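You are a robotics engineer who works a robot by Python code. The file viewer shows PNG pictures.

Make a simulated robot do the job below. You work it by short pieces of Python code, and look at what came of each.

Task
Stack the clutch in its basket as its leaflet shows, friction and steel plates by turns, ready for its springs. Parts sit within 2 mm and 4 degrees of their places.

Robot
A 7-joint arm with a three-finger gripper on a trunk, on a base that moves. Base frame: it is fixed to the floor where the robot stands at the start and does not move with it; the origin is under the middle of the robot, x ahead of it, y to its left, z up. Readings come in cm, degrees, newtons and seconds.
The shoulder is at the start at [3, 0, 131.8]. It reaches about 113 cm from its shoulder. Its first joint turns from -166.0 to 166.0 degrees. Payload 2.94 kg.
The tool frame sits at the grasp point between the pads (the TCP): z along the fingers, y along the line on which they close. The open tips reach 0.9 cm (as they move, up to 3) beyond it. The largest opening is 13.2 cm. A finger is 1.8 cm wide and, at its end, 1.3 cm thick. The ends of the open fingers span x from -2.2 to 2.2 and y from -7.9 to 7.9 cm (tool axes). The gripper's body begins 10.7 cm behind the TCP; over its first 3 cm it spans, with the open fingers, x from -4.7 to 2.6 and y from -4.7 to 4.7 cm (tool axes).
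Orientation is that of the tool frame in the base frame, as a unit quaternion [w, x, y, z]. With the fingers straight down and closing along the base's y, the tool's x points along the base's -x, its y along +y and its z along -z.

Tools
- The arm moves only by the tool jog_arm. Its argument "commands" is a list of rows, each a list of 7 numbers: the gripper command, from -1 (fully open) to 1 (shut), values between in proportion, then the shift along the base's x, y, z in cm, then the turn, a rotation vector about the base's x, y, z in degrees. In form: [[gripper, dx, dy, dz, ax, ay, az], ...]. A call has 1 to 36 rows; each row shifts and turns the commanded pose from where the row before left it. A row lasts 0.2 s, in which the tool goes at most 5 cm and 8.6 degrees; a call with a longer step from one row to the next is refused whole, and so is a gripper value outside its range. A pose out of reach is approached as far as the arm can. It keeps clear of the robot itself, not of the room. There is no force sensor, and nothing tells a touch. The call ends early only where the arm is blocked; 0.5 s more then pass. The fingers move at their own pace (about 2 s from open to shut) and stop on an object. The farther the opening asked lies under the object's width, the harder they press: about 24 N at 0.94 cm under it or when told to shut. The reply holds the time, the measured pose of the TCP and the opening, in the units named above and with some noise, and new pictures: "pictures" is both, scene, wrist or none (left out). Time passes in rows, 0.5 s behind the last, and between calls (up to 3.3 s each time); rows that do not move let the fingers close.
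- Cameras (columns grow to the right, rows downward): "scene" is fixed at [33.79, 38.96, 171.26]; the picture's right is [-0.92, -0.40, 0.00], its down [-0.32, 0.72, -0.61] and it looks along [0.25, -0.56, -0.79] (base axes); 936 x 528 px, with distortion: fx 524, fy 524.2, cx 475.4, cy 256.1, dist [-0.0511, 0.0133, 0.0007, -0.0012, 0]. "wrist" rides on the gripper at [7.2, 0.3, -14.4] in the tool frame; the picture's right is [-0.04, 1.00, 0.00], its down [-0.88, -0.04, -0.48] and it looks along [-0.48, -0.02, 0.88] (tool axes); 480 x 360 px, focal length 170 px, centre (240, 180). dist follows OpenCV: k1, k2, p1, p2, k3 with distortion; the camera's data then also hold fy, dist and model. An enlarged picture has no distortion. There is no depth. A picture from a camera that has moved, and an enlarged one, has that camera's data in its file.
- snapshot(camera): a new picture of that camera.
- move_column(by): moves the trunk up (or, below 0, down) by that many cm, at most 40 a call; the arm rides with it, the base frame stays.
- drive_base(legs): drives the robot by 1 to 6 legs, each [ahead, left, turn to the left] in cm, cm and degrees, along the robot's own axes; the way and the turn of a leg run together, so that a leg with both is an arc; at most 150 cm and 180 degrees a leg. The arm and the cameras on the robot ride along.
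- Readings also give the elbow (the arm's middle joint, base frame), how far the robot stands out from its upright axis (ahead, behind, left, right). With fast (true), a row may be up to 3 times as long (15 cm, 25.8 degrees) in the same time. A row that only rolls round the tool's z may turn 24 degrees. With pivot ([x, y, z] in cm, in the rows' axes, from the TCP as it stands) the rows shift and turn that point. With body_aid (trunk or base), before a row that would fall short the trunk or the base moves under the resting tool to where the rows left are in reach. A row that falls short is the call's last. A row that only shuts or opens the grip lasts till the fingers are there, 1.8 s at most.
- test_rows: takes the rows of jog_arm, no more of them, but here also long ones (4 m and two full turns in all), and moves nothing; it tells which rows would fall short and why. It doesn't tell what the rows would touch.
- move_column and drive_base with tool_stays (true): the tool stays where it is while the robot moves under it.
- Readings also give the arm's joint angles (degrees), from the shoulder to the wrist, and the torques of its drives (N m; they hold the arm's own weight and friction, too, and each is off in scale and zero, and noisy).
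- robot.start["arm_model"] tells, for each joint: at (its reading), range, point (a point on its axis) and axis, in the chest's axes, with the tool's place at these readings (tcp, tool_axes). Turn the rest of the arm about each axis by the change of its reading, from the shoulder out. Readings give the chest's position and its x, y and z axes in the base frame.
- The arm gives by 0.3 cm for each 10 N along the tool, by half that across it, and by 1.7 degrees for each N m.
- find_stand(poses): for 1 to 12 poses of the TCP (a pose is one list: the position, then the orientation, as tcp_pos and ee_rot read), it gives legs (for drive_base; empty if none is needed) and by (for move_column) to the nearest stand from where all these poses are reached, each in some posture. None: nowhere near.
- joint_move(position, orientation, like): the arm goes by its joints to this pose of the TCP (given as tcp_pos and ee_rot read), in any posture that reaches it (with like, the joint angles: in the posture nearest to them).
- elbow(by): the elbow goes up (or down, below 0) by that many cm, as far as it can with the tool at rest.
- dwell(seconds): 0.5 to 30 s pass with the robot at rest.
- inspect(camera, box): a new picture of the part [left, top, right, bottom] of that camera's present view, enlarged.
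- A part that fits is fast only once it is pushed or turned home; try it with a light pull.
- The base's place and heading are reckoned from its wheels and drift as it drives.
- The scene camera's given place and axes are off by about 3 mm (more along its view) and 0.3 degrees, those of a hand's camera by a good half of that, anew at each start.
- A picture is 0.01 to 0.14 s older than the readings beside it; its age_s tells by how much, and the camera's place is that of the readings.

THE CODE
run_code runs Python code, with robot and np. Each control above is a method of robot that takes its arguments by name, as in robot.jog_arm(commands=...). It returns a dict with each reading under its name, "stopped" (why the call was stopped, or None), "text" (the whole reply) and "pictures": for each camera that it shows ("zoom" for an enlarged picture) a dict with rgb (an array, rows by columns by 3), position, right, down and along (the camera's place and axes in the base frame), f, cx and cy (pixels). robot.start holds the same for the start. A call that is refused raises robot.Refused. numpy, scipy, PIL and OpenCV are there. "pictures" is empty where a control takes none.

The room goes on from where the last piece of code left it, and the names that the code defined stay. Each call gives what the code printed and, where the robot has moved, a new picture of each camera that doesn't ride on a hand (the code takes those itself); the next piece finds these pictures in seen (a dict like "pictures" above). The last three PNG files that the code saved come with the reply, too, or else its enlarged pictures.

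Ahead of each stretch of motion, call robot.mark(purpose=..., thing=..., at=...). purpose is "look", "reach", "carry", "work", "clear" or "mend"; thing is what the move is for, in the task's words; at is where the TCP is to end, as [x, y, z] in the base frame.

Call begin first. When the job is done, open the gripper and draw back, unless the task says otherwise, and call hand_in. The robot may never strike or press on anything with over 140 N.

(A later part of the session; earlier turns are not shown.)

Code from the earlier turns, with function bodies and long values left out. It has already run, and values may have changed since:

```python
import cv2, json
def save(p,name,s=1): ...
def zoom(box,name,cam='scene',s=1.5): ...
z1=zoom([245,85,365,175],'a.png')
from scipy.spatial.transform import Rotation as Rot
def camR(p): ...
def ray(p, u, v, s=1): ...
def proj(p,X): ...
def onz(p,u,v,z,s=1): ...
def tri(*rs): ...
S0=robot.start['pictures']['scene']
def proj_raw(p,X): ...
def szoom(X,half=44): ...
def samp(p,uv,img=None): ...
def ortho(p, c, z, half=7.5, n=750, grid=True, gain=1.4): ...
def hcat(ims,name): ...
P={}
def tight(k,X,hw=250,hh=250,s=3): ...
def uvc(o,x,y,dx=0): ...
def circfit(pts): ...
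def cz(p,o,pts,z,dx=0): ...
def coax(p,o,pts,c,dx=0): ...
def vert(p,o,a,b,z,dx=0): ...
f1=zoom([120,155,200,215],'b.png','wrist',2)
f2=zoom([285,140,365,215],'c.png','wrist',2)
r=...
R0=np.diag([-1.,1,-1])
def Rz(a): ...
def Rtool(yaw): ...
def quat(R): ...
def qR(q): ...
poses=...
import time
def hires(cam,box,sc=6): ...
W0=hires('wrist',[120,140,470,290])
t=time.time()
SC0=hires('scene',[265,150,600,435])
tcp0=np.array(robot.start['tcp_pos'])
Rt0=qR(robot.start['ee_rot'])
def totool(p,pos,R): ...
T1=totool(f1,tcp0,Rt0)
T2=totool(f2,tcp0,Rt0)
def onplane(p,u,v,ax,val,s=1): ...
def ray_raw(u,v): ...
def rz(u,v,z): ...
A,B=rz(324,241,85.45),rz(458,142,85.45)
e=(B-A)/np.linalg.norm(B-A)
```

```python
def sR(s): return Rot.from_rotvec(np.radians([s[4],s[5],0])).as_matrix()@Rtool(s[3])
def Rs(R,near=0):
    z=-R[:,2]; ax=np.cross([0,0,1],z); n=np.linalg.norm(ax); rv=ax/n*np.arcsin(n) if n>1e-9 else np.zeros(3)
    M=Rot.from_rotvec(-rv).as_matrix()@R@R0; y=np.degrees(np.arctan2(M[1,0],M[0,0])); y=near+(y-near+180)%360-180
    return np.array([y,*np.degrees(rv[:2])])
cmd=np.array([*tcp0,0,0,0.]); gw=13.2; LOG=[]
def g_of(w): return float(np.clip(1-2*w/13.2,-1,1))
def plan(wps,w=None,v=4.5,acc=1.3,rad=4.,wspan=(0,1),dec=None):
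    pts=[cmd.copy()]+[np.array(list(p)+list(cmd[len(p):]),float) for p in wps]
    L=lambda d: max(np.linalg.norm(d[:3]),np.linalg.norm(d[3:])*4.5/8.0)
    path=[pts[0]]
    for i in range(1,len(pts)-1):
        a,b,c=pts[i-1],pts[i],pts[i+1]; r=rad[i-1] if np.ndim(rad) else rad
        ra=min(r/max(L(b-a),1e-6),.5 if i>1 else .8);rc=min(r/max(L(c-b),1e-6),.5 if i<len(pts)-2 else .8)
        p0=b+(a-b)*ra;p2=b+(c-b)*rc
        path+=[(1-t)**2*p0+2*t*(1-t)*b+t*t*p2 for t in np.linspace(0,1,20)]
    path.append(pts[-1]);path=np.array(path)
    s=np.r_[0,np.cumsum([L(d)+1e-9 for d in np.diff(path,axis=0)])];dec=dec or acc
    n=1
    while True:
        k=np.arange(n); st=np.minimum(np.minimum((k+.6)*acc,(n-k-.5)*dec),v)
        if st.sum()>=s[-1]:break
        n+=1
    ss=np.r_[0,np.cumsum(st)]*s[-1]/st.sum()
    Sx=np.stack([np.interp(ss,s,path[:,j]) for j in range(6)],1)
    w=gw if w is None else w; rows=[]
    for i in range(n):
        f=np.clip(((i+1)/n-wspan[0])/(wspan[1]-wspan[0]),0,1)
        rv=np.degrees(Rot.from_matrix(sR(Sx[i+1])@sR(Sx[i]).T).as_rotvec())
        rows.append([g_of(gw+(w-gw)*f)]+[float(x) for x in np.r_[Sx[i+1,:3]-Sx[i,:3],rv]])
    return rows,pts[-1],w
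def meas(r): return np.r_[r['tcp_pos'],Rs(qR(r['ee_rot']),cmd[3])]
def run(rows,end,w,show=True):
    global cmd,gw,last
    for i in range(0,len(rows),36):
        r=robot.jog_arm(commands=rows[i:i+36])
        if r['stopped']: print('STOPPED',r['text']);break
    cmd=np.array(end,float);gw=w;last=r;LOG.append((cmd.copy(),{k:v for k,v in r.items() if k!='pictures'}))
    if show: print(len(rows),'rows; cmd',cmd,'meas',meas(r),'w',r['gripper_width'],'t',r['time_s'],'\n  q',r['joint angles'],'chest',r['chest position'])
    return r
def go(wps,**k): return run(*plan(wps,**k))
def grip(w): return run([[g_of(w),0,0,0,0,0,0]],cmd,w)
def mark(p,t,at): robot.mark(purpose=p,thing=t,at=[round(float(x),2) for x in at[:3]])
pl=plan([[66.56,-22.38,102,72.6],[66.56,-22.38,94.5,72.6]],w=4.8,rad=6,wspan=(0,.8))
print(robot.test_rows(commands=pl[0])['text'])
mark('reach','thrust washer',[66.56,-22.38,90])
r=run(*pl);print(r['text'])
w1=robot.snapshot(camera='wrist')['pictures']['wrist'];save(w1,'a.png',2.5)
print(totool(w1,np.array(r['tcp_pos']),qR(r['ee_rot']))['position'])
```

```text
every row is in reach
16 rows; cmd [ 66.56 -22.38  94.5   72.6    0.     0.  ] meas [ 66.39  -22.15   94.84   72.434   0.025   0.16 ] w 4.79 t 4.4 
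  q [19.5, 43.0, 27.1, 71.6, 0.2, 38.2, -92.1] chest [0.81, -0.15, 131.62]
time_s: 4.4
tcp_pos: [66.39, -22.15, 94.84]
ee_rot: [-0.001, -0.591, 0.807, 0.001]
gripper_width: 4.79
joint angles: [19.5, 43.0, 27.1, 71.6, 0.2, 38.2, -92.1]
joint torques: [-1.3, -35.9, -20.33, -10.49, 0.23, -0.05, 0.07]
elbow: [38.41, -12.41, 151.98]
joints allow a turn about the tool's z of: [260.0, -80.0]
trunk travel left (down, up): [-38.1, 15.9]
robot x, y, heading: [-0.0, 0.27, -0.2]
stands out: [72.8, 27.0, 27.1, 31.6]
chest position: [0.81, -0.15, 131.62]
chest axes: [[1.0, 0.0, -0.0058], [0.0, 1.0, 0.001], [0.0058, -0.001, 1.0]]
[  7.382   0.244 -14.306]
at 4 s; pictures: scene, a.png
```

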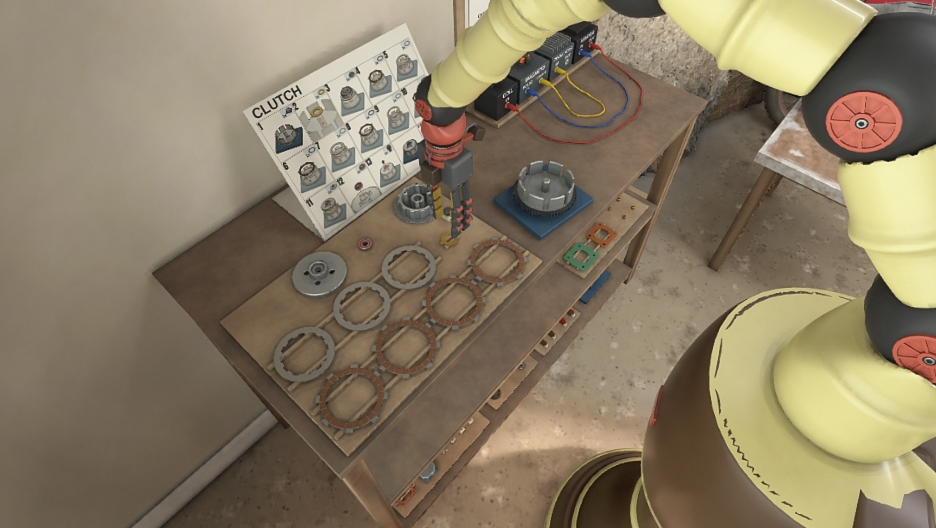

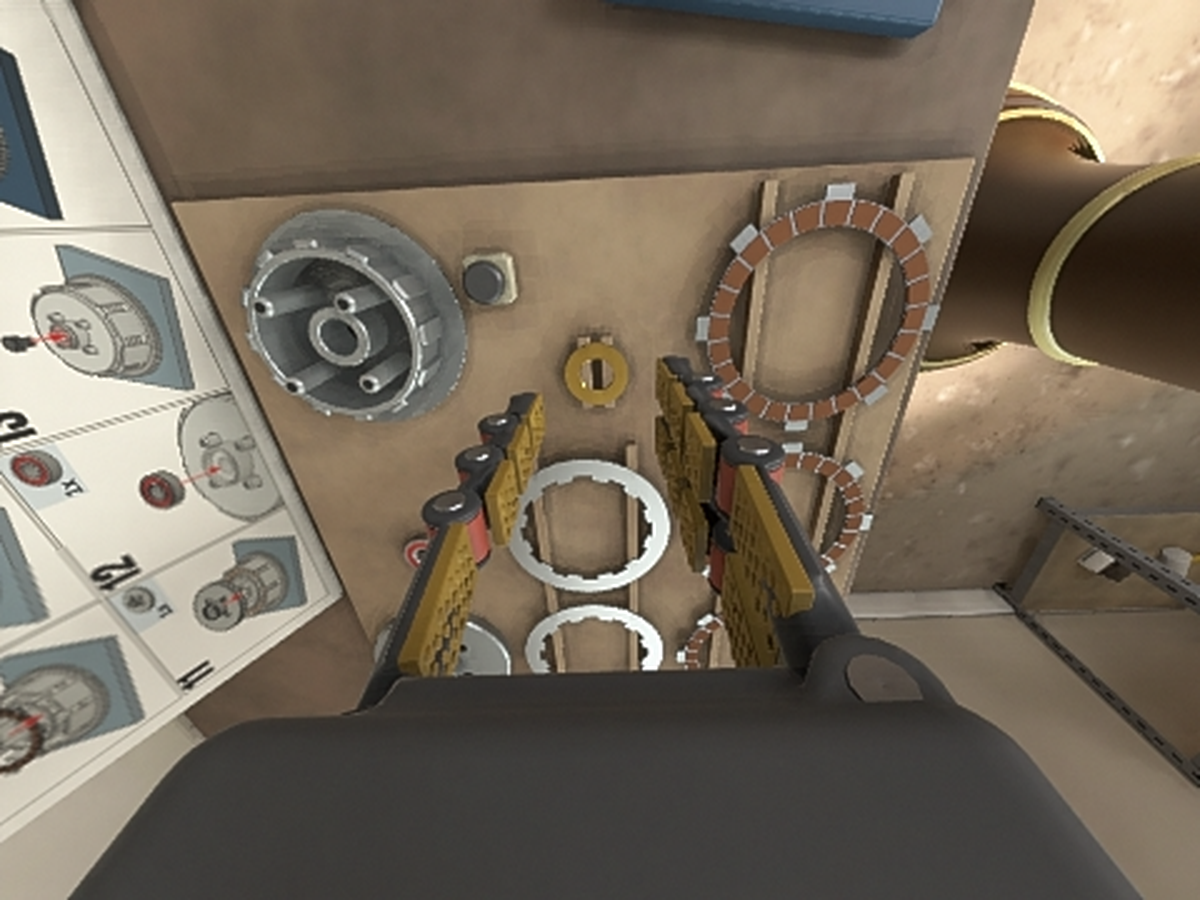

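```python
for i in range(4):
    r=robot.dwell(seconds=0.5);p=robot.snapshot(camera='wrist')['pictures']['wrist']
    print(meas(r),r['gripper_width'],p['position'],p['right'],p['along'])
W1=hires('wrist',[90,60,395,270]);S1=hires('scene',[400,150,500,260])
save(W1,'a.png',.85);save(S1,'b.png',1.2)
```

```text
[ 66.4   -22.15   94.82   72.434   0.117   0.228] 4.79 [ 63.98 -29.13 109.13] [-0.94   0.342  0.004] [ 0.16   0.45  -0.878]
[ 66.39  -22.15   94.82   72.434   0.117   0.228] 4.79 [ 63.98 -29.13 109.13] [-0.94   0.342  0.004] [ 0.16   0.45  -0.878]
[ 66.39  -22.15   94.82   72.434   0.117   0.228] 4.79 [ 63.97 -29.13 109.13] [-0.94   0.342  0.004] [ 0.16   0.45  -0.878]
[ 66.39  -22.15   94.82   72.434   0.117   0.228] 4.79 [ 63.97 -29.13 109.13] [-0.94   0.342  0.004] [ 0.161  0.45  -0.878]
at 6 s; pictures: scene, a.png, b.png
```

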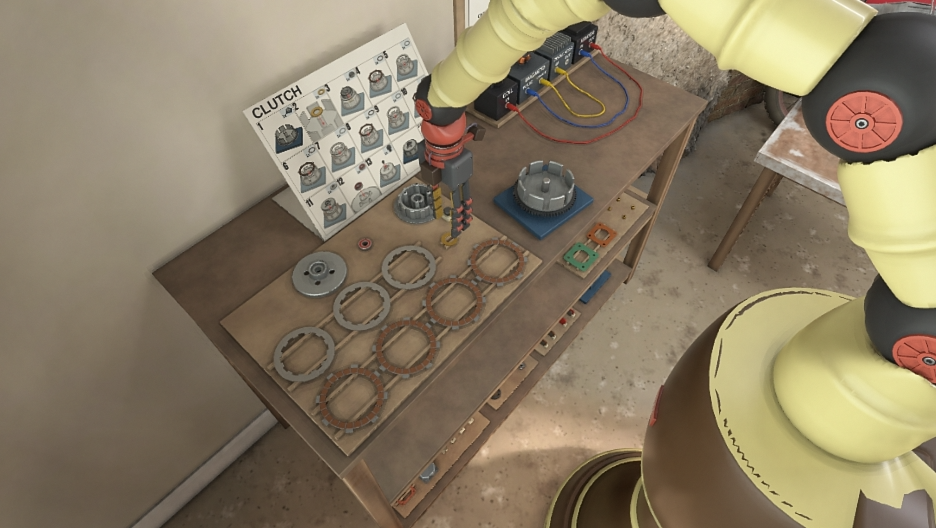

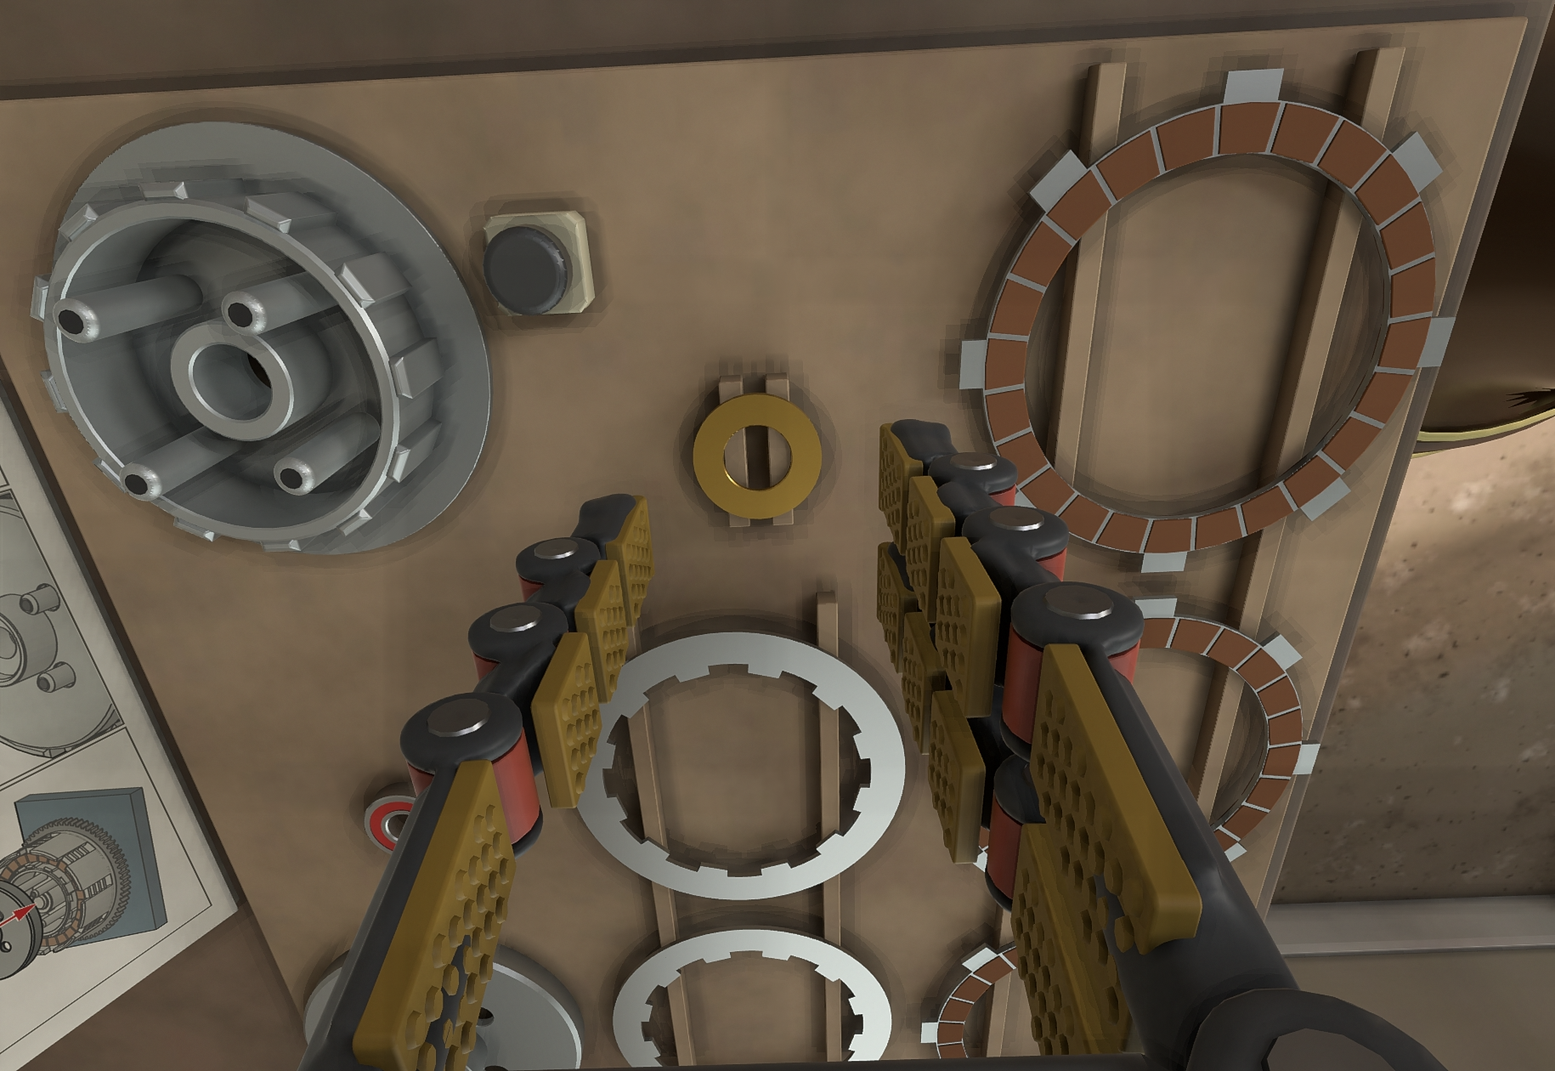

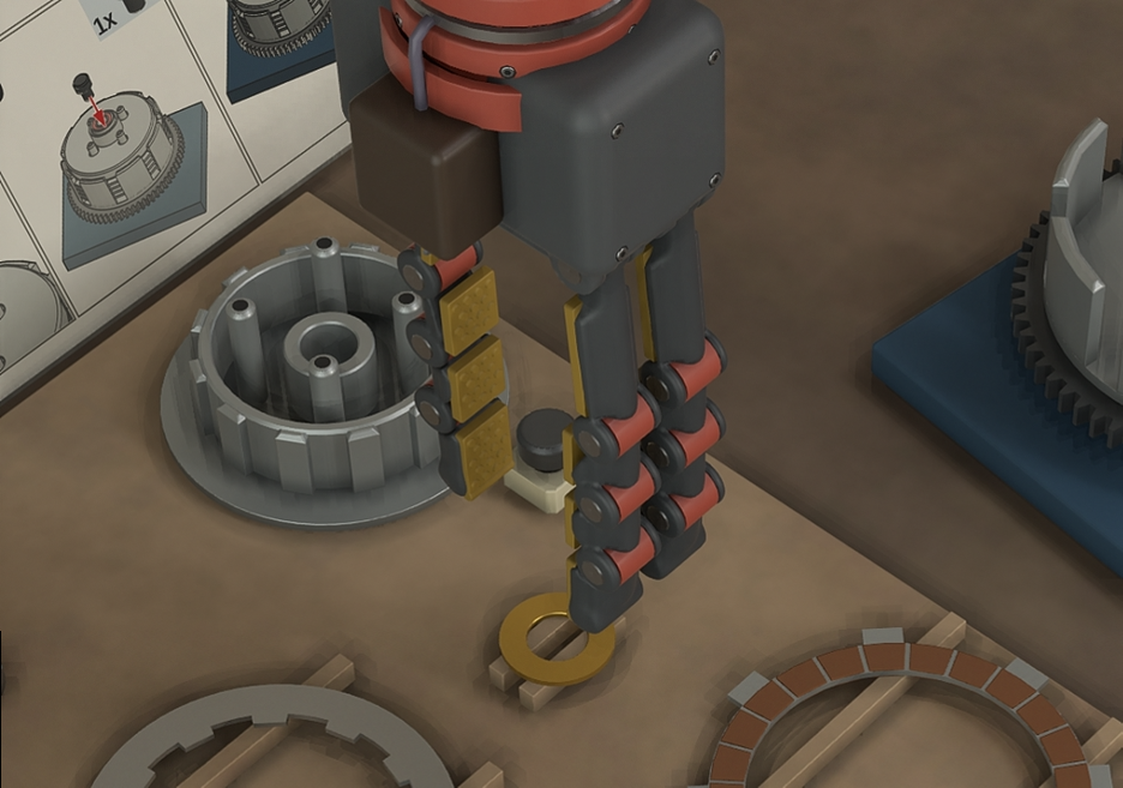

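```python
src=r'''
import numpy as np, cv2
from scipy.spatial.transform import Rotation as Rot
from scipy.optimize import least_squares
from scipy import ndimage as ndi
from PIL import Image, ImageDraw
rad=np.radians
def _arc(r,a):
    a=rad(np.asarray(a,float));c,s=np.cos(a),np.sin(a)
    return np.c_[r*c,r*s],np.c_[c,s]
def _rot2(P,a):
    a=rad(a);return P@np.array([[np.cos(a),np.sin(a)],[-np.sin(a),np.cos(a)]])
def _seg(p,q,n,N,angs=(0,),m=.15):
    t=np.linspace(m,1-m,N)[:,None];P=np.array(p)*(1-t)+np.array(q)*t;nn=np.tile(np.array(n,float),(N,1))
    return np.vstack([_rot2(P,a) for a in angs]),np.vstack([_rot2(nn,a) for a in angs])
def flat(Pn,z,ch,sign=1,ok=None):
    P,n=Pn;n=n*sign;z=np.broadcast_to(z,len(P))
    return dict(X=np.c_[P,z],T=np.c_[-n[:,1],n[:,0],0*z],ch=ch,ok=np.ones(len(P),bool) if ok is None else ok)
def facing(Pn,c,sign=1): return ((c[:2]-Pn[0])*Pn[1]).sum(1)*sign>0
def sil(Pn,z0,z1,c,ch,sign=1,ok=None): return flat(Pn,np.where(facing(Pn,c,sign),z0,z1),ch,sign,ok)
def vline(P,z0,z1,N,ch,ok=None):
    P=np.atleast_2d(P);z=np.tile(np.linspace(z0,z1,N),len(P));X=np.c_[np.repeat(P,N,0),z]
    return dict(X=X,T=np.tile([0,0,1.],(len(X),1)),ch=ch,ok=np.ones(len(X),bool) if ok is None else np.repeat(ok,N))
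def circ_at(cs,r,N):
    P,n=_arc(r,np.arange(N)*360/N);return np.vstack([P+c for c in cs]),np.vstack([n for c in cs])
A8=np.arange(8)*45.;A12=np.arange(12)*30.
def m_fric(D,c):
    t=D['f_t'];a=(np.arange(24)[:,None]*15+np.array([-4,-1.3,1.3,4])).ravel();E=[]
    E.append(flat(_arc(D['f_Ro'],a),t,'-RG'));E.append(flat(_arc(D['f_Ri'],a),t,'-RG',-1))
    for s in(1,-1):
        P,n=_seg((4.5,0),(5.3,0),(0,s),3,(0,),.1);P=P-n*D['f_g']
        E.append(flat((np.vstack([_rot2(P,x) for x in np.arange(24)*15+7.5]),np.vstack([_rot2(n,x) for x in np.arange(24)*15+7.5])),t,'-RG'))
        E.append(sil(_seg((5.5,s*D['f_tw']),(5.95,s*D['f_tw']),(0,s),3,A8),t-D['f_tz'],t-D['f_tu'],c,'+RB'))
    E.append(sil(_seg((D['f_Rt'],-.55),(D['f_Rt'],.55),(1,0),5,A8),t-D['f_tz'],t-D['f_tu'],c,'+RB'))
    return E
def m_steel(D,c):
    t=D['s_t'];E=[sil(_arc(D['s_Ro'],np.arange(120)*3),0,t,c,'+RB')]
    E.append(sil(_arc(D['s_Ri'],(A12[:,None]+15+np.array([-4,0,4])).ravel()),0,t,c,'+RB',-1))
    E.append(sil(_seg((D['s_Rt'],-.4),(D['s_Rt'],.4),(-1,0),3,A12),0,t,c,'+RB'))
    for s in(1,-1):E.append(sil(_seg((4.02,s*D['s_tw']),(4.2,s*D['s_tw']),(0,s),2,A12,.2),0,t,c,'+RB'))
    return E
def m_wash(D,c):
    t=D['w_t'];return [sil(_arc(D['w_Ro'],np.arange(60)*6),0,t,c,'-YB'),sil(_arc(D['w_Ri'],np.arange(36)*10),0.04,t-.04,c,'-YB',-1)]
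def m_hub(D,c):
    P=_arc(D['h_Rp'],np.arange(4)*90)[0]
    E=[flat(circ_at(P,D['h_rd'],12),D['h_zp'],'+L')]
    Pn=_arc(D['h_Rf'],np.arange(90)*4);u=c[:2]/c[2]
    ok=np.min([np.linalg.norm(Pn[0]+(c[:2]-Pn[0])*h/c[2],axis=1) for h in(1,2,2.6)],0)>4.4
    E.append(sil(Pn,0,D['h_tf'],c,'+RB',1,ok));return E
def m_posts(D,c): return m_hub(D,c)[:1]
def m_pp(D,c):
    E=[sil(_arc(D['p_R'],np.arange(90)*4),D['p_z0'],D['p_z1'],c,'+RB')]
    Pn=circ_at(_arc(D['h_Rp'],np.arange(4)*90)[0],D['p_rh'],16)
    ok=np.min([np.linalg.norm(Pn[0]+(c[:2]-Pn[0])*h/c[2],axis=1) for h in(.3,.9,1.5)],0)>1.8
    E.append(sil(Pn,D['p_h0'],D['p_h1'],c,'-L',-1,ok));return E
def m_bear(D,c):
    a=np.arange(48)*7.5;return [flat(_arc(D['b_Ro'],a),.8,'-RG'),flat(_arc(D['b_Ri'],a),.8,'-RG',-1)]
def m_plug(D,c):
    return [sil(_arc(D['g_R'],np.arange(48)*7.5),-D['g_h'],-.12,c,'+L')]
def m_base(D,c):
    a,b=D['k_a'],D['k_b'];E=[]
    for p,q,n in(((a,-b),(a,b),(1,0)),((-a,-b),(-a,b),(-1,0)),((-a,b),(a,b),(0,1)),((-a,-b),(a,-b),(0,-1))):
        Pn=_seg(p,q,n,30,(0,),.04)
        ok=np.min([np.linalg.norm(Pn[0]+(c[:2]-Pn[0])*h/(c[2]+5.6),axis=1)-r for h,r in((1,7.1),(2,7.1),(3,6.2),(4,6.2),(5.6,6.2))],0)>0
        E.append(sil(Pn,-D['k_z0'],-D['k_z1'],c,'+RB',1,ok))
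    return E
MODELS=dict(f=m_fric,s=m_steel,wash=m_wash,hub=m_hub,posts=m_posts,pp=m_pp,bear=m_bear,plug=m_plug,base=m_base)
def poseR(p): return Rot.from_rotvec(rad([p[4],p[5],0])).as_matrix()@Rot.from_euler('z',p[3],degrees=True).as_matrix()
def chan(pic,ch):
    key='_'+ch
    if key not in pic:
        I=pic['rgb'].astype('f4');R,G,B=I[...,0],I[...,1],I[...,2]
        pic[key]=cv2.GaussianBlur({'RG':R-G,'RB':R-B,'YB':R+G-2.7*B,'L':(R+G+B)/3}[ch],(0,0),.8)
    return pic[key]
def pj(pic,cam,X):
    c=(X-cam[0])@cam[1].T;return np.c_[c[:,0]/c[:,2]*pic['f']+pic['cx'],c[:,1]/c[:,2]*pic['f']+pic['cy']]
def pts(model,D,cl,pose):
    E=MODELS[model](D,cl);R=poseR(pose)
    return np.vstack([e['X'] for e in E])@R.T+pose[:3],np.vstack([e['T'] for e in E])@R.T,E
def measure(pic,cam,model,D,pose,k,thr=2.,mask=None):
    cl=poseR(pose).T@(cam[0]-pose[:3]);X,T,E=pts(model,D,cl,pose)
    uv=pj(pic,cam,X);t=pj(pic,cam,X+.01*T)-uv;t/=np.linalg.norm(t,axis=1)[:,None];n=np.c_[-t[:,1],t[:,0]]
    ok=np.concatenate([e['ok'] for e in E]);chs=np.concatenate([[e['ch']]*len(e['X']) for e in E])
    h,w=pic['rgb'].shape[:2];ok&=(uv[:,0]>k+3)&(uv[:,0]<w-k-3)&(uv[:,1]>k+3)&(uv[:,1]<h-k-3)
    if mask is not None: ok&=~mask(X,uv)
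    s=np.arange(-k-1,k+1.01,.5);off=np.zeros(len(X));st=np.zeros(len(X))
    for ch in set(chs):
        i=np.where((chs==ch)&ok)[0]
        if not len(i):continue
        I=chan(pic,ch[1:]);pr=0
        for a in(-1.5,0,1.5):
            q=uv[i,None]+n[i,None]*s[None,:,None]+t[i,None]*a-.5
            pr=pr+ndi.map_coordinates(I,[q[...,1],q[...,0]],order=1,mode='nearest')/3
        g=(pr[:,2:]-pr[:,:-2]);g={'+':g,'-':-g,'a':abs(g)}[ch[0]]
        j=g.argmax(1);jj=np.clip(j,2,g.shape[1]-3);r=np.arange(len(i))
        a,b,c=g[r,jj-2],g[r,jj],g[r,jj+2];den=a-2*b+c
        off[i]=s[1:-1][jj]+np.clip(np.where(den<-1e-6,.5*(a-c)/np.minimum(den,-1e-6),0),-.6,.6);st[i]=np.where(j==jj,b,0)
    ok&=st>thr
    return dict(cl=cl,idx=np.where(ok)[0],uv=(uv+n*off[:,None])[ok],n=n[ok],model=model)
def resid(pic,cam,m,D,pose):
    X=pts(m['model'],D,m['cl'],pose)[0][m['idx']];return ((pj(pic,cam,X)-m['uv'])*m['n']).sum(1)
'''
open('fitlib.py','w').write(src);exec(src)
D=dict(f_t=.3,f_Ro=5.37,f_Ri=4.42,f_g=.045,f_tw=.6,f_Rt=6.0,f_tz=.28,f_tu=.02,s_t=.2,s_Ro=5.38,s_Ri=4.25,s_Rt=3.97,s_tw=.48,w_t=.2,w_Ro=1.7,w_Ri=.9,
 h_Rp=2.5,h_rd=.235,h_zp=4.35,h_Rf=5.38,h_tf=.3,p_R=5.38,p_z0=.03,p_z1=.92,p_rh=.55,p_h0=.78,p_h1=1.0,b_Ro=1.18,b_Ri=.8,g_R=.95,g_h=.95,k_a=7.4,k_b=8.45,k_z0=7.1,k_z1=5.7)
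OBJ={k:np.array([P[k][0],P[k][1],87.25 if k[0]=='s' else 87.2,a,0,0]) for k,a in dict(f1=-17.7,f2=-17.5,f3=-17.5,f4=-17.5,s1=-2,s2=-2,s3=-2).items()}
OBJ['wash']=np.array([66.56,-22.38,87.25,0,0,0]);OBJ['hub']=np.array([77.29,-28.92,86.45,27.05,0,0]);OBJ['pp']=np.array([86.49,-4.24,86.45,27.3,0,0])
OBJ['bear']=np.array([82.11,-14.4,86.45,0,0,0]);OBJ['plug']=np.array([69.8,-28.64,88.6,0,0,0]);OBJ['base']=np.array([52.5,-41.68,92.55,-25.3,0,0])
mod=lambda k: k[0] if k[1].isdigit() else k
def cam0(p): return (np.array(p['position'],float),camR(p))
def overlay(pic,cam,items,name=None,s=1,crop=None,ms=None,gain=1.3):
    im=Image.fromarray(np.clip(pic['rgb']*gain,0,255).astype('u1'));UV=[]
    for model,pose in items:
        X,T,E=pts(model,D,poseR(pose).T@(cam[0]-pose[:3]),pose);UV.append(pj(pic,cam,X)[np.concatenate([e['ok'] for e in E])])
    UV=np.vstack(UV);o=np.zeros(2)
    if crop is True: crop=[max(0,int(UV[:,0].min()-25)),max(0,int(UV[:,1].min()-25)),min(im.width,int(UV[:,0].max()+25)),min(im.height,int(UV[:,1].max()+25))]
    if crop: im=im.crop(crop);o=np.array(crop[:2])
    if s>20: s=s/max(im.size)
    im=im.resize((int(round(im.width*s)),int(round(im.height*s))),Image.BICUBIC);d=ImageDraw.Draw(im)
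    for u,v in (UV-o)*s: d.rectangle([u-1,v-1,u,v],fill=(0,255,0))
    for m in ms or []:
        for u,v in (m['uv']-o)*s: d.rectangle([u-1,v-1,u,v],fill=(255,0,255))
    if name: im.save(name)
    return im
overlay(SC0,cam0(SC0),[(mod(k),OBJ[k]) for k in OBJ],'a.png',.9)
overlay(W1,cam0(W1),[(mod(k),OBJ[k]) for k in ['f1','s1','s2','hub','wash','plug']],'b.png',.9)
print(totool(W1,np.array(r['tcp_pos']),qR(r['ee_rot']))['position'])
```

```text
[  7.374   0.264 -14.315]
at 6 s; pictures: a.png, b.png
```

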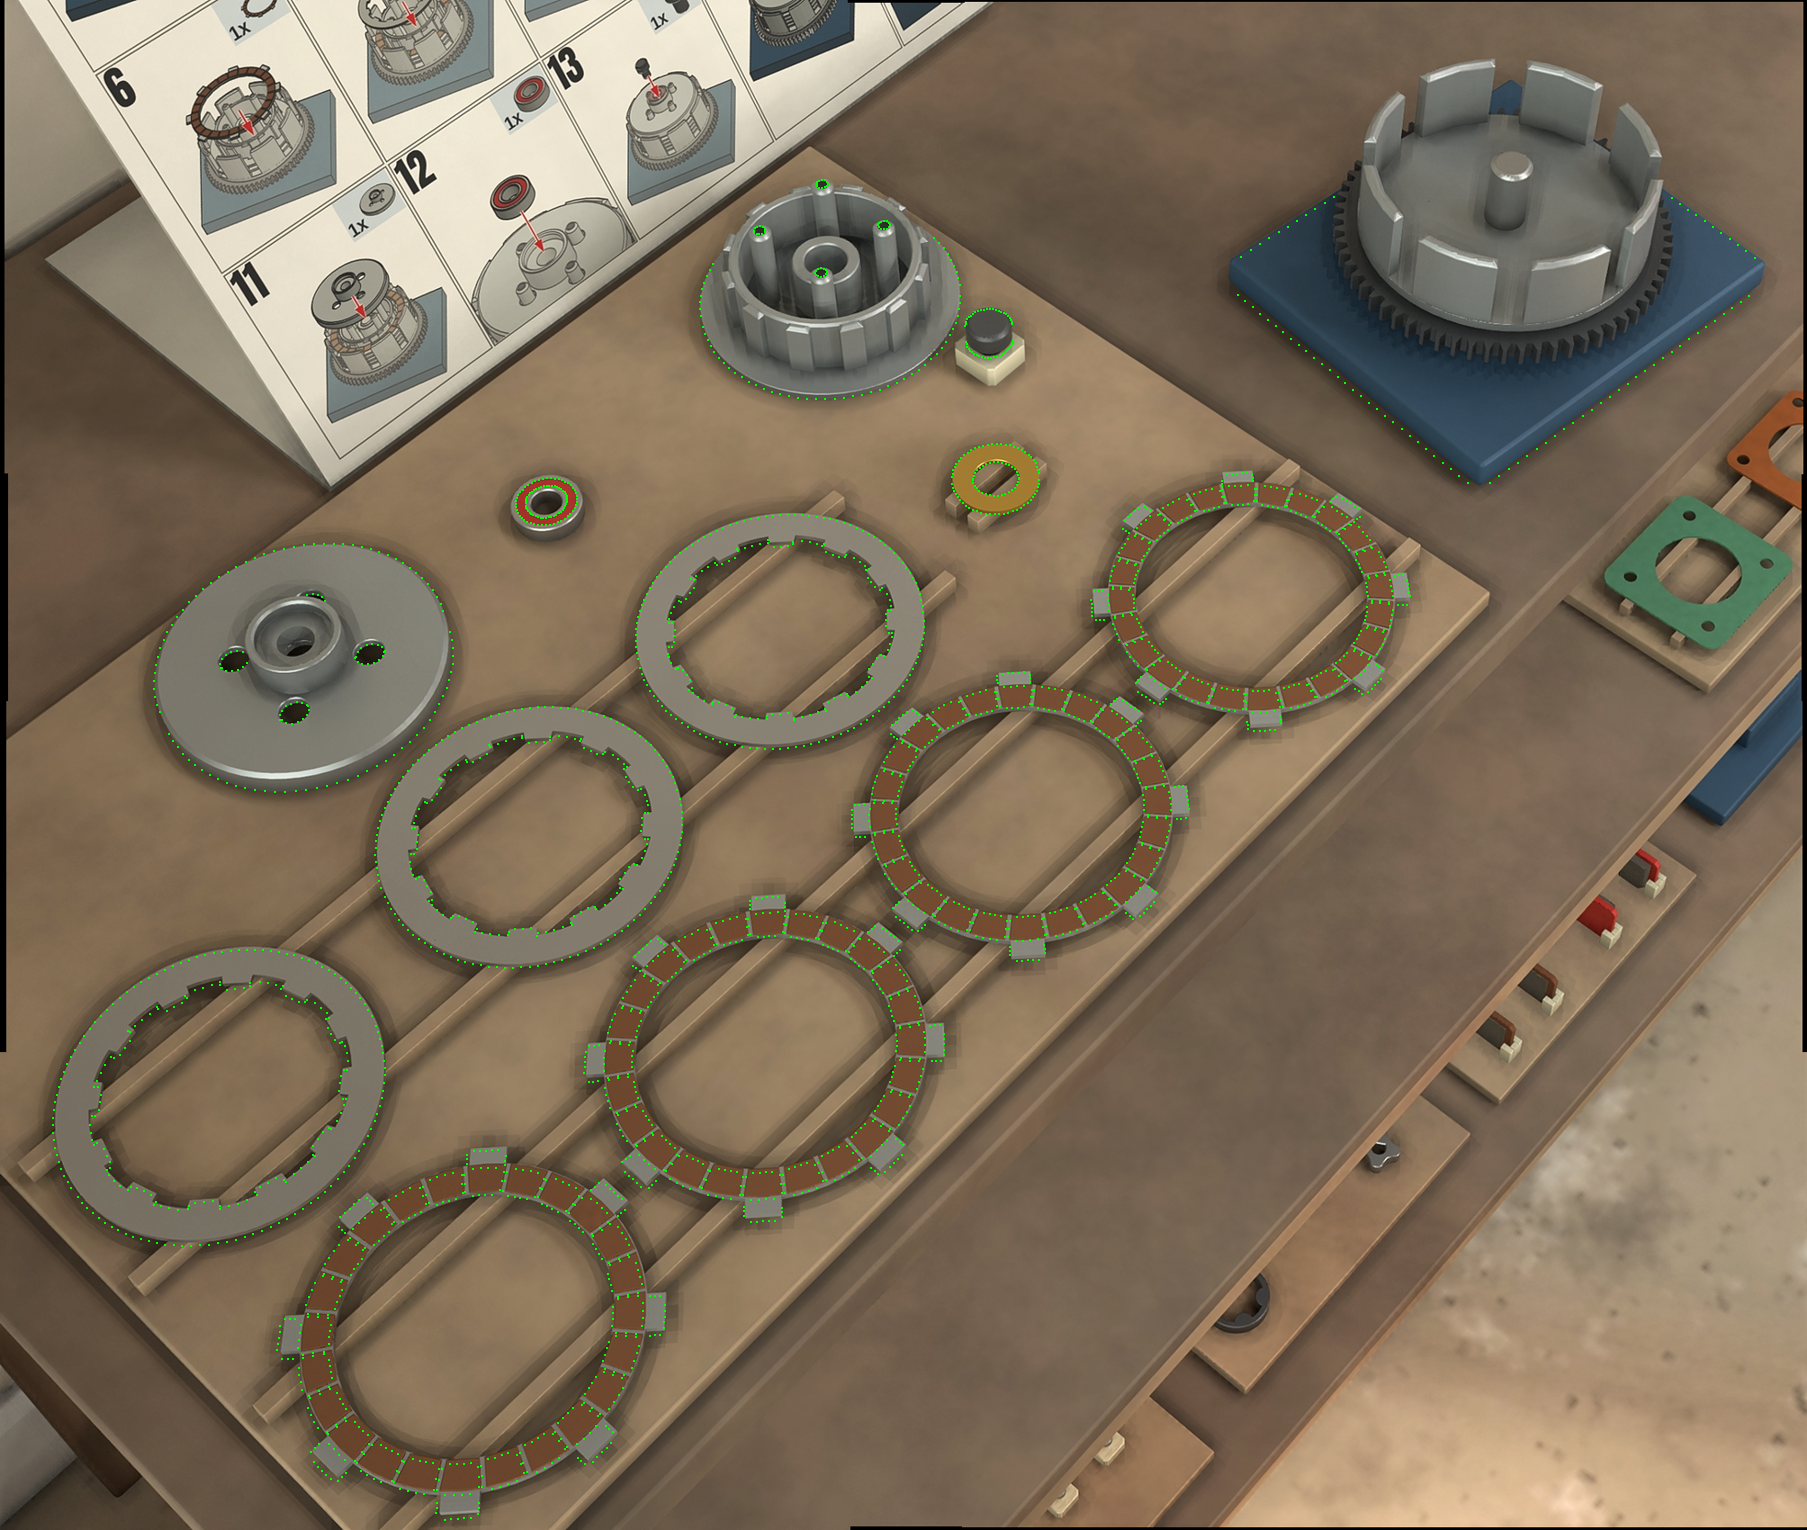

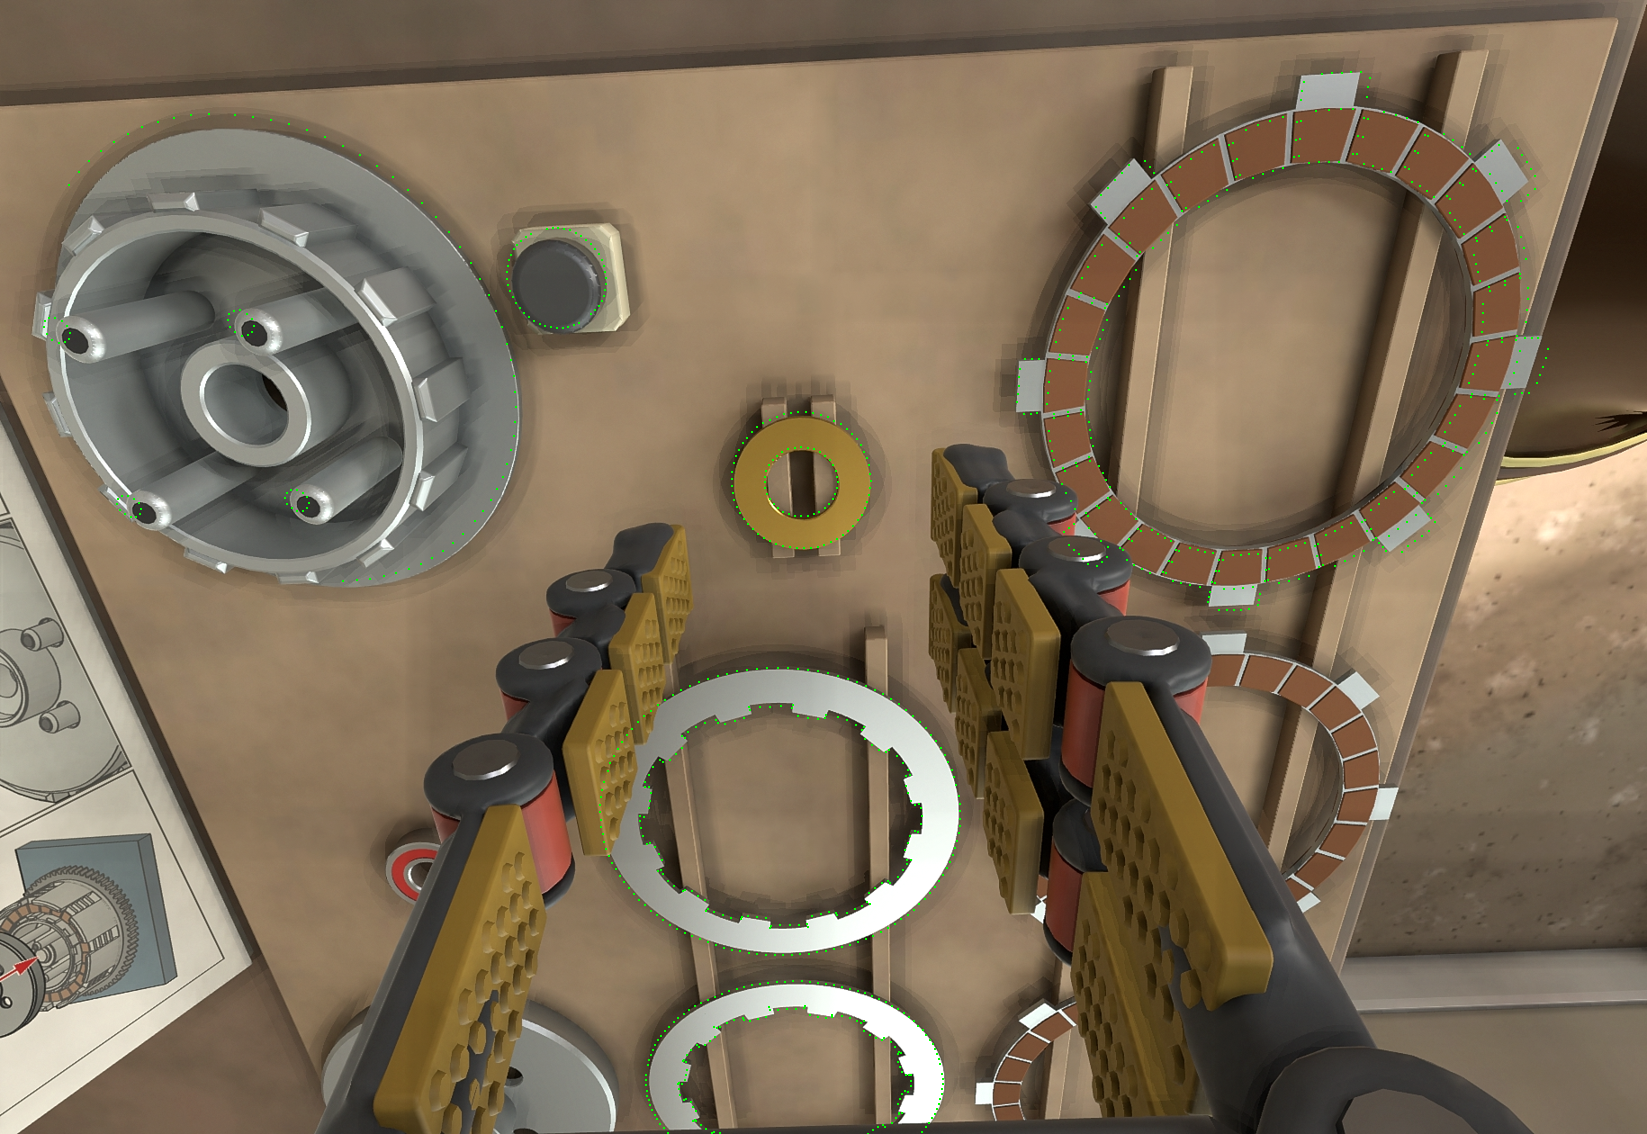

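```python
src2=r'''
V={};PRI={}
def setv(n,v,sig=None,mean=None):
    V[n]=float(v)
    if sig is not None:PRI[n]=(float(v) if mean is None else mean,sig)
C6=['x','y','z','a','u','v']
def vec(n,V_=None): V_=V_ or V; return np.array([V_[n+'.'+c] for c in C6])
def newvec(n,v,sig):
    for c,x,s in zip(C6,v,sig):setv(n+'.'+c,x,s)
def camof(pic,V_=None):
    p,R=pic['_c0']
    for n in pic['_cv']:
        d=vec(n,V_);p=p+R.T@d[:3];R=Rot.from_rotvec(rad(d[3:])).as_matrix()@R
    return p,R
ALIAS={}
def onames(o): return [ALIAS.get(o+'.'+c,o+'.'+c) for c in C6]
def opose(o,V_=None): V_=V_ or V; return np.array([V_[n] for n in onames(o)])
PFX=dict(f='f_',s='s_',wash='w_',hub='h_',posts='h_',pp='p_',bear='b_',plug='g_',base='k_',wall='k_',shaft='k_',pads='t_',seat='p_',spl='h_')
def solve(blocks,free,it=4,c=.7,verbose=False):
    # blocks: (pic,obj,meas)
    ix={n:i for i,n in enumerate(free)};N=len(free)
    for _ in range(it):
        Hs=np.zeros((N,N));g=np.zeros(N);st=[]
        for pic,o,m in blocks:
            if not len(m['idx']):continue
            f=lambda V_:resid(pic,camof(pic,V_),m,V_,opose(o,V_))
            r=f(V);w=1/(1+(r/c)**2)**2*m.get('w',1)
            dep=[n for n in dict.fromkeys([a+'.'+b for a in pic['_cv'] for b in C6]+onames(o)+[n for n in free if n.startswith(PFX[m['model']])]) if n in ix]
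            st.append((pic.get('name'),o,m['model'],len(r),int((abs(r)<1.2).sum()),round(float(np.median(abs(r))),2)))
            if not dep:continue
            J=np.zeros((len(r),len(dep)))
            for j,n in enumerate(dep):
                V2=dict(V);V2[n]+=1e-4;J[:,j]=(f(V2)-r)/1e-4
            ii=[ix[n] for n in dep];Hs[np.ix_(ii,ii)]+=J.T@(J*w[:,None]);g[ii]+=J.T@(w*r)
        for n in free:
            mu,s=PRI.get(n,(V[n],10));Hs[ix[n],ix[n]]+=1/s**2;g[ix[n]]+=(V[n]-mu)/s**2
        dx=-np.linalg.solve(Hs,g)
        for n in free:V[n]+=dx[ix[n]]
    if verbose:
        for s in st:print('   ',*s)
    return dict(zip(free,np.sqrt(np.diag(np.linalg.inv(Hs)))))
def fit(pairs,free,ks=(10,6,3,3),verbose=True,it=3):
    for i,k in enumerate(ks):
        B=[(p[0],p[1],measure(p[0],camof(p[0]),p[2],V,opose(p[1]),k,mask=p[3] if len(p)>3 else None)) for p in pairs]
        sd=solve(B,free,it,c=max(.9,k*.5) if i<len(ks)-1 else .9,verbose=verbose and i==len(ks)-1)
    return B,sd
def fv(n,cs='xyzauv'): return [ALIAS.get(n+'.'+c,n+'.'+c) for c in cs]
'''
open('fitlib2.py','w').write(src2);exec(src2)
for k in D:setv(k,D[k],.15)
D=V
newvec('scene',np.zeros(6),[.3,.3,.5,.3,.3,.3]);newvec('mount',np.zeros(6),[.17,.17,.25,.17,.17,.17])
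def reg(pic,name):
    pic['name']=name;pic['_c0']=cam0(pic)
    if pic['cam']=='scene':pic['_cv']=['scene']
    else:
        newvec(name,np.zeros(6),[.1,.1,.1,.1,.1,.1]);pic['_cv']=['mount',name];pic['read']=meas(last);pic['w']=last['gripper_width']
    return pic
last=r
reg(SC0,'SC0');reg(S1,'S1');reg(W1,'W1');reg(W0,'W0');W0['read']=meas(robot.start);W0['w']=13.22
for k in OBJ:newvec(k,OBJ[k],[3,3,3,10,1,1])
for k in ['f1','f2','f3','f4','s1','s2','s3']:ALIAS[k+'.z']='rail.z'
setv('rail.z',87.22,3)
for k in['hub','pp','bear']:ALIAS[k+'.z']='tray.z'
setv('tray.z',86.45,3)
V['k_z0']=7.0
def polymask(polys,s):
    from matplotlib.path import Path
    return lambda X,uv: np.any([Path(np.array(p)/s).contains_points(uv) for p in polys],0)
def polymask(polys,s):
    return lambda X,uv: np.array([any(cv2.pointPolygonTest(np.float32(p)/s,(float(u),float(v)),False)>=0 for p in polys) for u,v in uv])
mW1=polymask([[(690,515),(700,640),(640,850),(540,880),(470,1134),(300,1134),(420,770),(600,530)],[(925,440),(1010,440),(1130,540),(1220,660),(1400,1134),(1080,1134),(980,880),(925,640)],[(0,1118),(1700,1110),(1700,1200),(0,1200)]],.9)
mW0=polymask([[(775,20),(900,30),(1275,230),(1160,470),(1090,590),(1090,630),(0,630),(0,545),(850,530),(900,480),(950,450),(895,350),(775,220)]],.7)
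pairs=[(SC0,k,mod(k)) for k in OBJ]
fit(pairs,sum([fv(k,'xya') for k in OBJ if k not in('wash','bear','plug')],[])+sum([fv(k,'xy') for k in('wash','bear','plug')],[]),verbose=False)
# rough wrist alignment from hand-picked points
def pnp(pic,name,XU):
    def f(d):
        V2=dict(V);V2.update(zip(fv(name),d));return np.r_[(pj(pic,camof(pic,V2),np.array([x for x,u in XU]))-np.array([u for x,u in XU])).ravel(),d*3]
    s=least_squares(f,vec(name));V.update(zip(fv(name),s.x));print(name,s.x,s.fun.round(1))
def L2W(o,X): p=opose(o);return poseR(p)@np.array(X,float)+p[:3]
pnp(W1,'W1',[(L2W('hub',[2.5,0,4.35]),np.array([146,513])/.9),(L2W('hub',[0,2.5,4.35]),np.array([308,507])/.9),(L2W('hub',[-2.5,0,4.35]),np.array([254,333])/.9),(L2W('hub',[0,-2.5,4.35]),np.array([75,341])/.9),
 (L2W('wash',[0,0,.2]),np.array([802,484])/.9),(L2W('f1',[0,-6,.3]),np.array([1331,73])/.9),(L2W('f1',[0,6,.3]),np.array([1232,605])/.9),(L2W('f1',[6,0,.3]),np.array([1018,385])/.9),(L2W('s1',[0,0,.2]),np.array([782,821])/.9)][:-1])
overlay(W0,camof(W0),[(mod(k),opose(k)) for k in ['base','f1','f4','f3','s3','wash','plug']],'a.png',1,crop=True)
overlay(W1,camof(W1),[(mod(k),opose(k)) for k in ['f1','s1','s2','hub','wash','plug']],'b.png',.8)
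```

```text
W1 [ 0.036  0.035 -0.341 -0.034  0.255 -0.293] [-1.1 -0.3  1.1 -0.9  0.2  0.1  0.1 -0.1  1.5  2.2  0.4 -1.5 -1.2 -0.6 -1.1  1.5  0.1  0.1 -1.  -0.1  0.8 -0.9]
at 6 s; pictures: a.png, b.png
```

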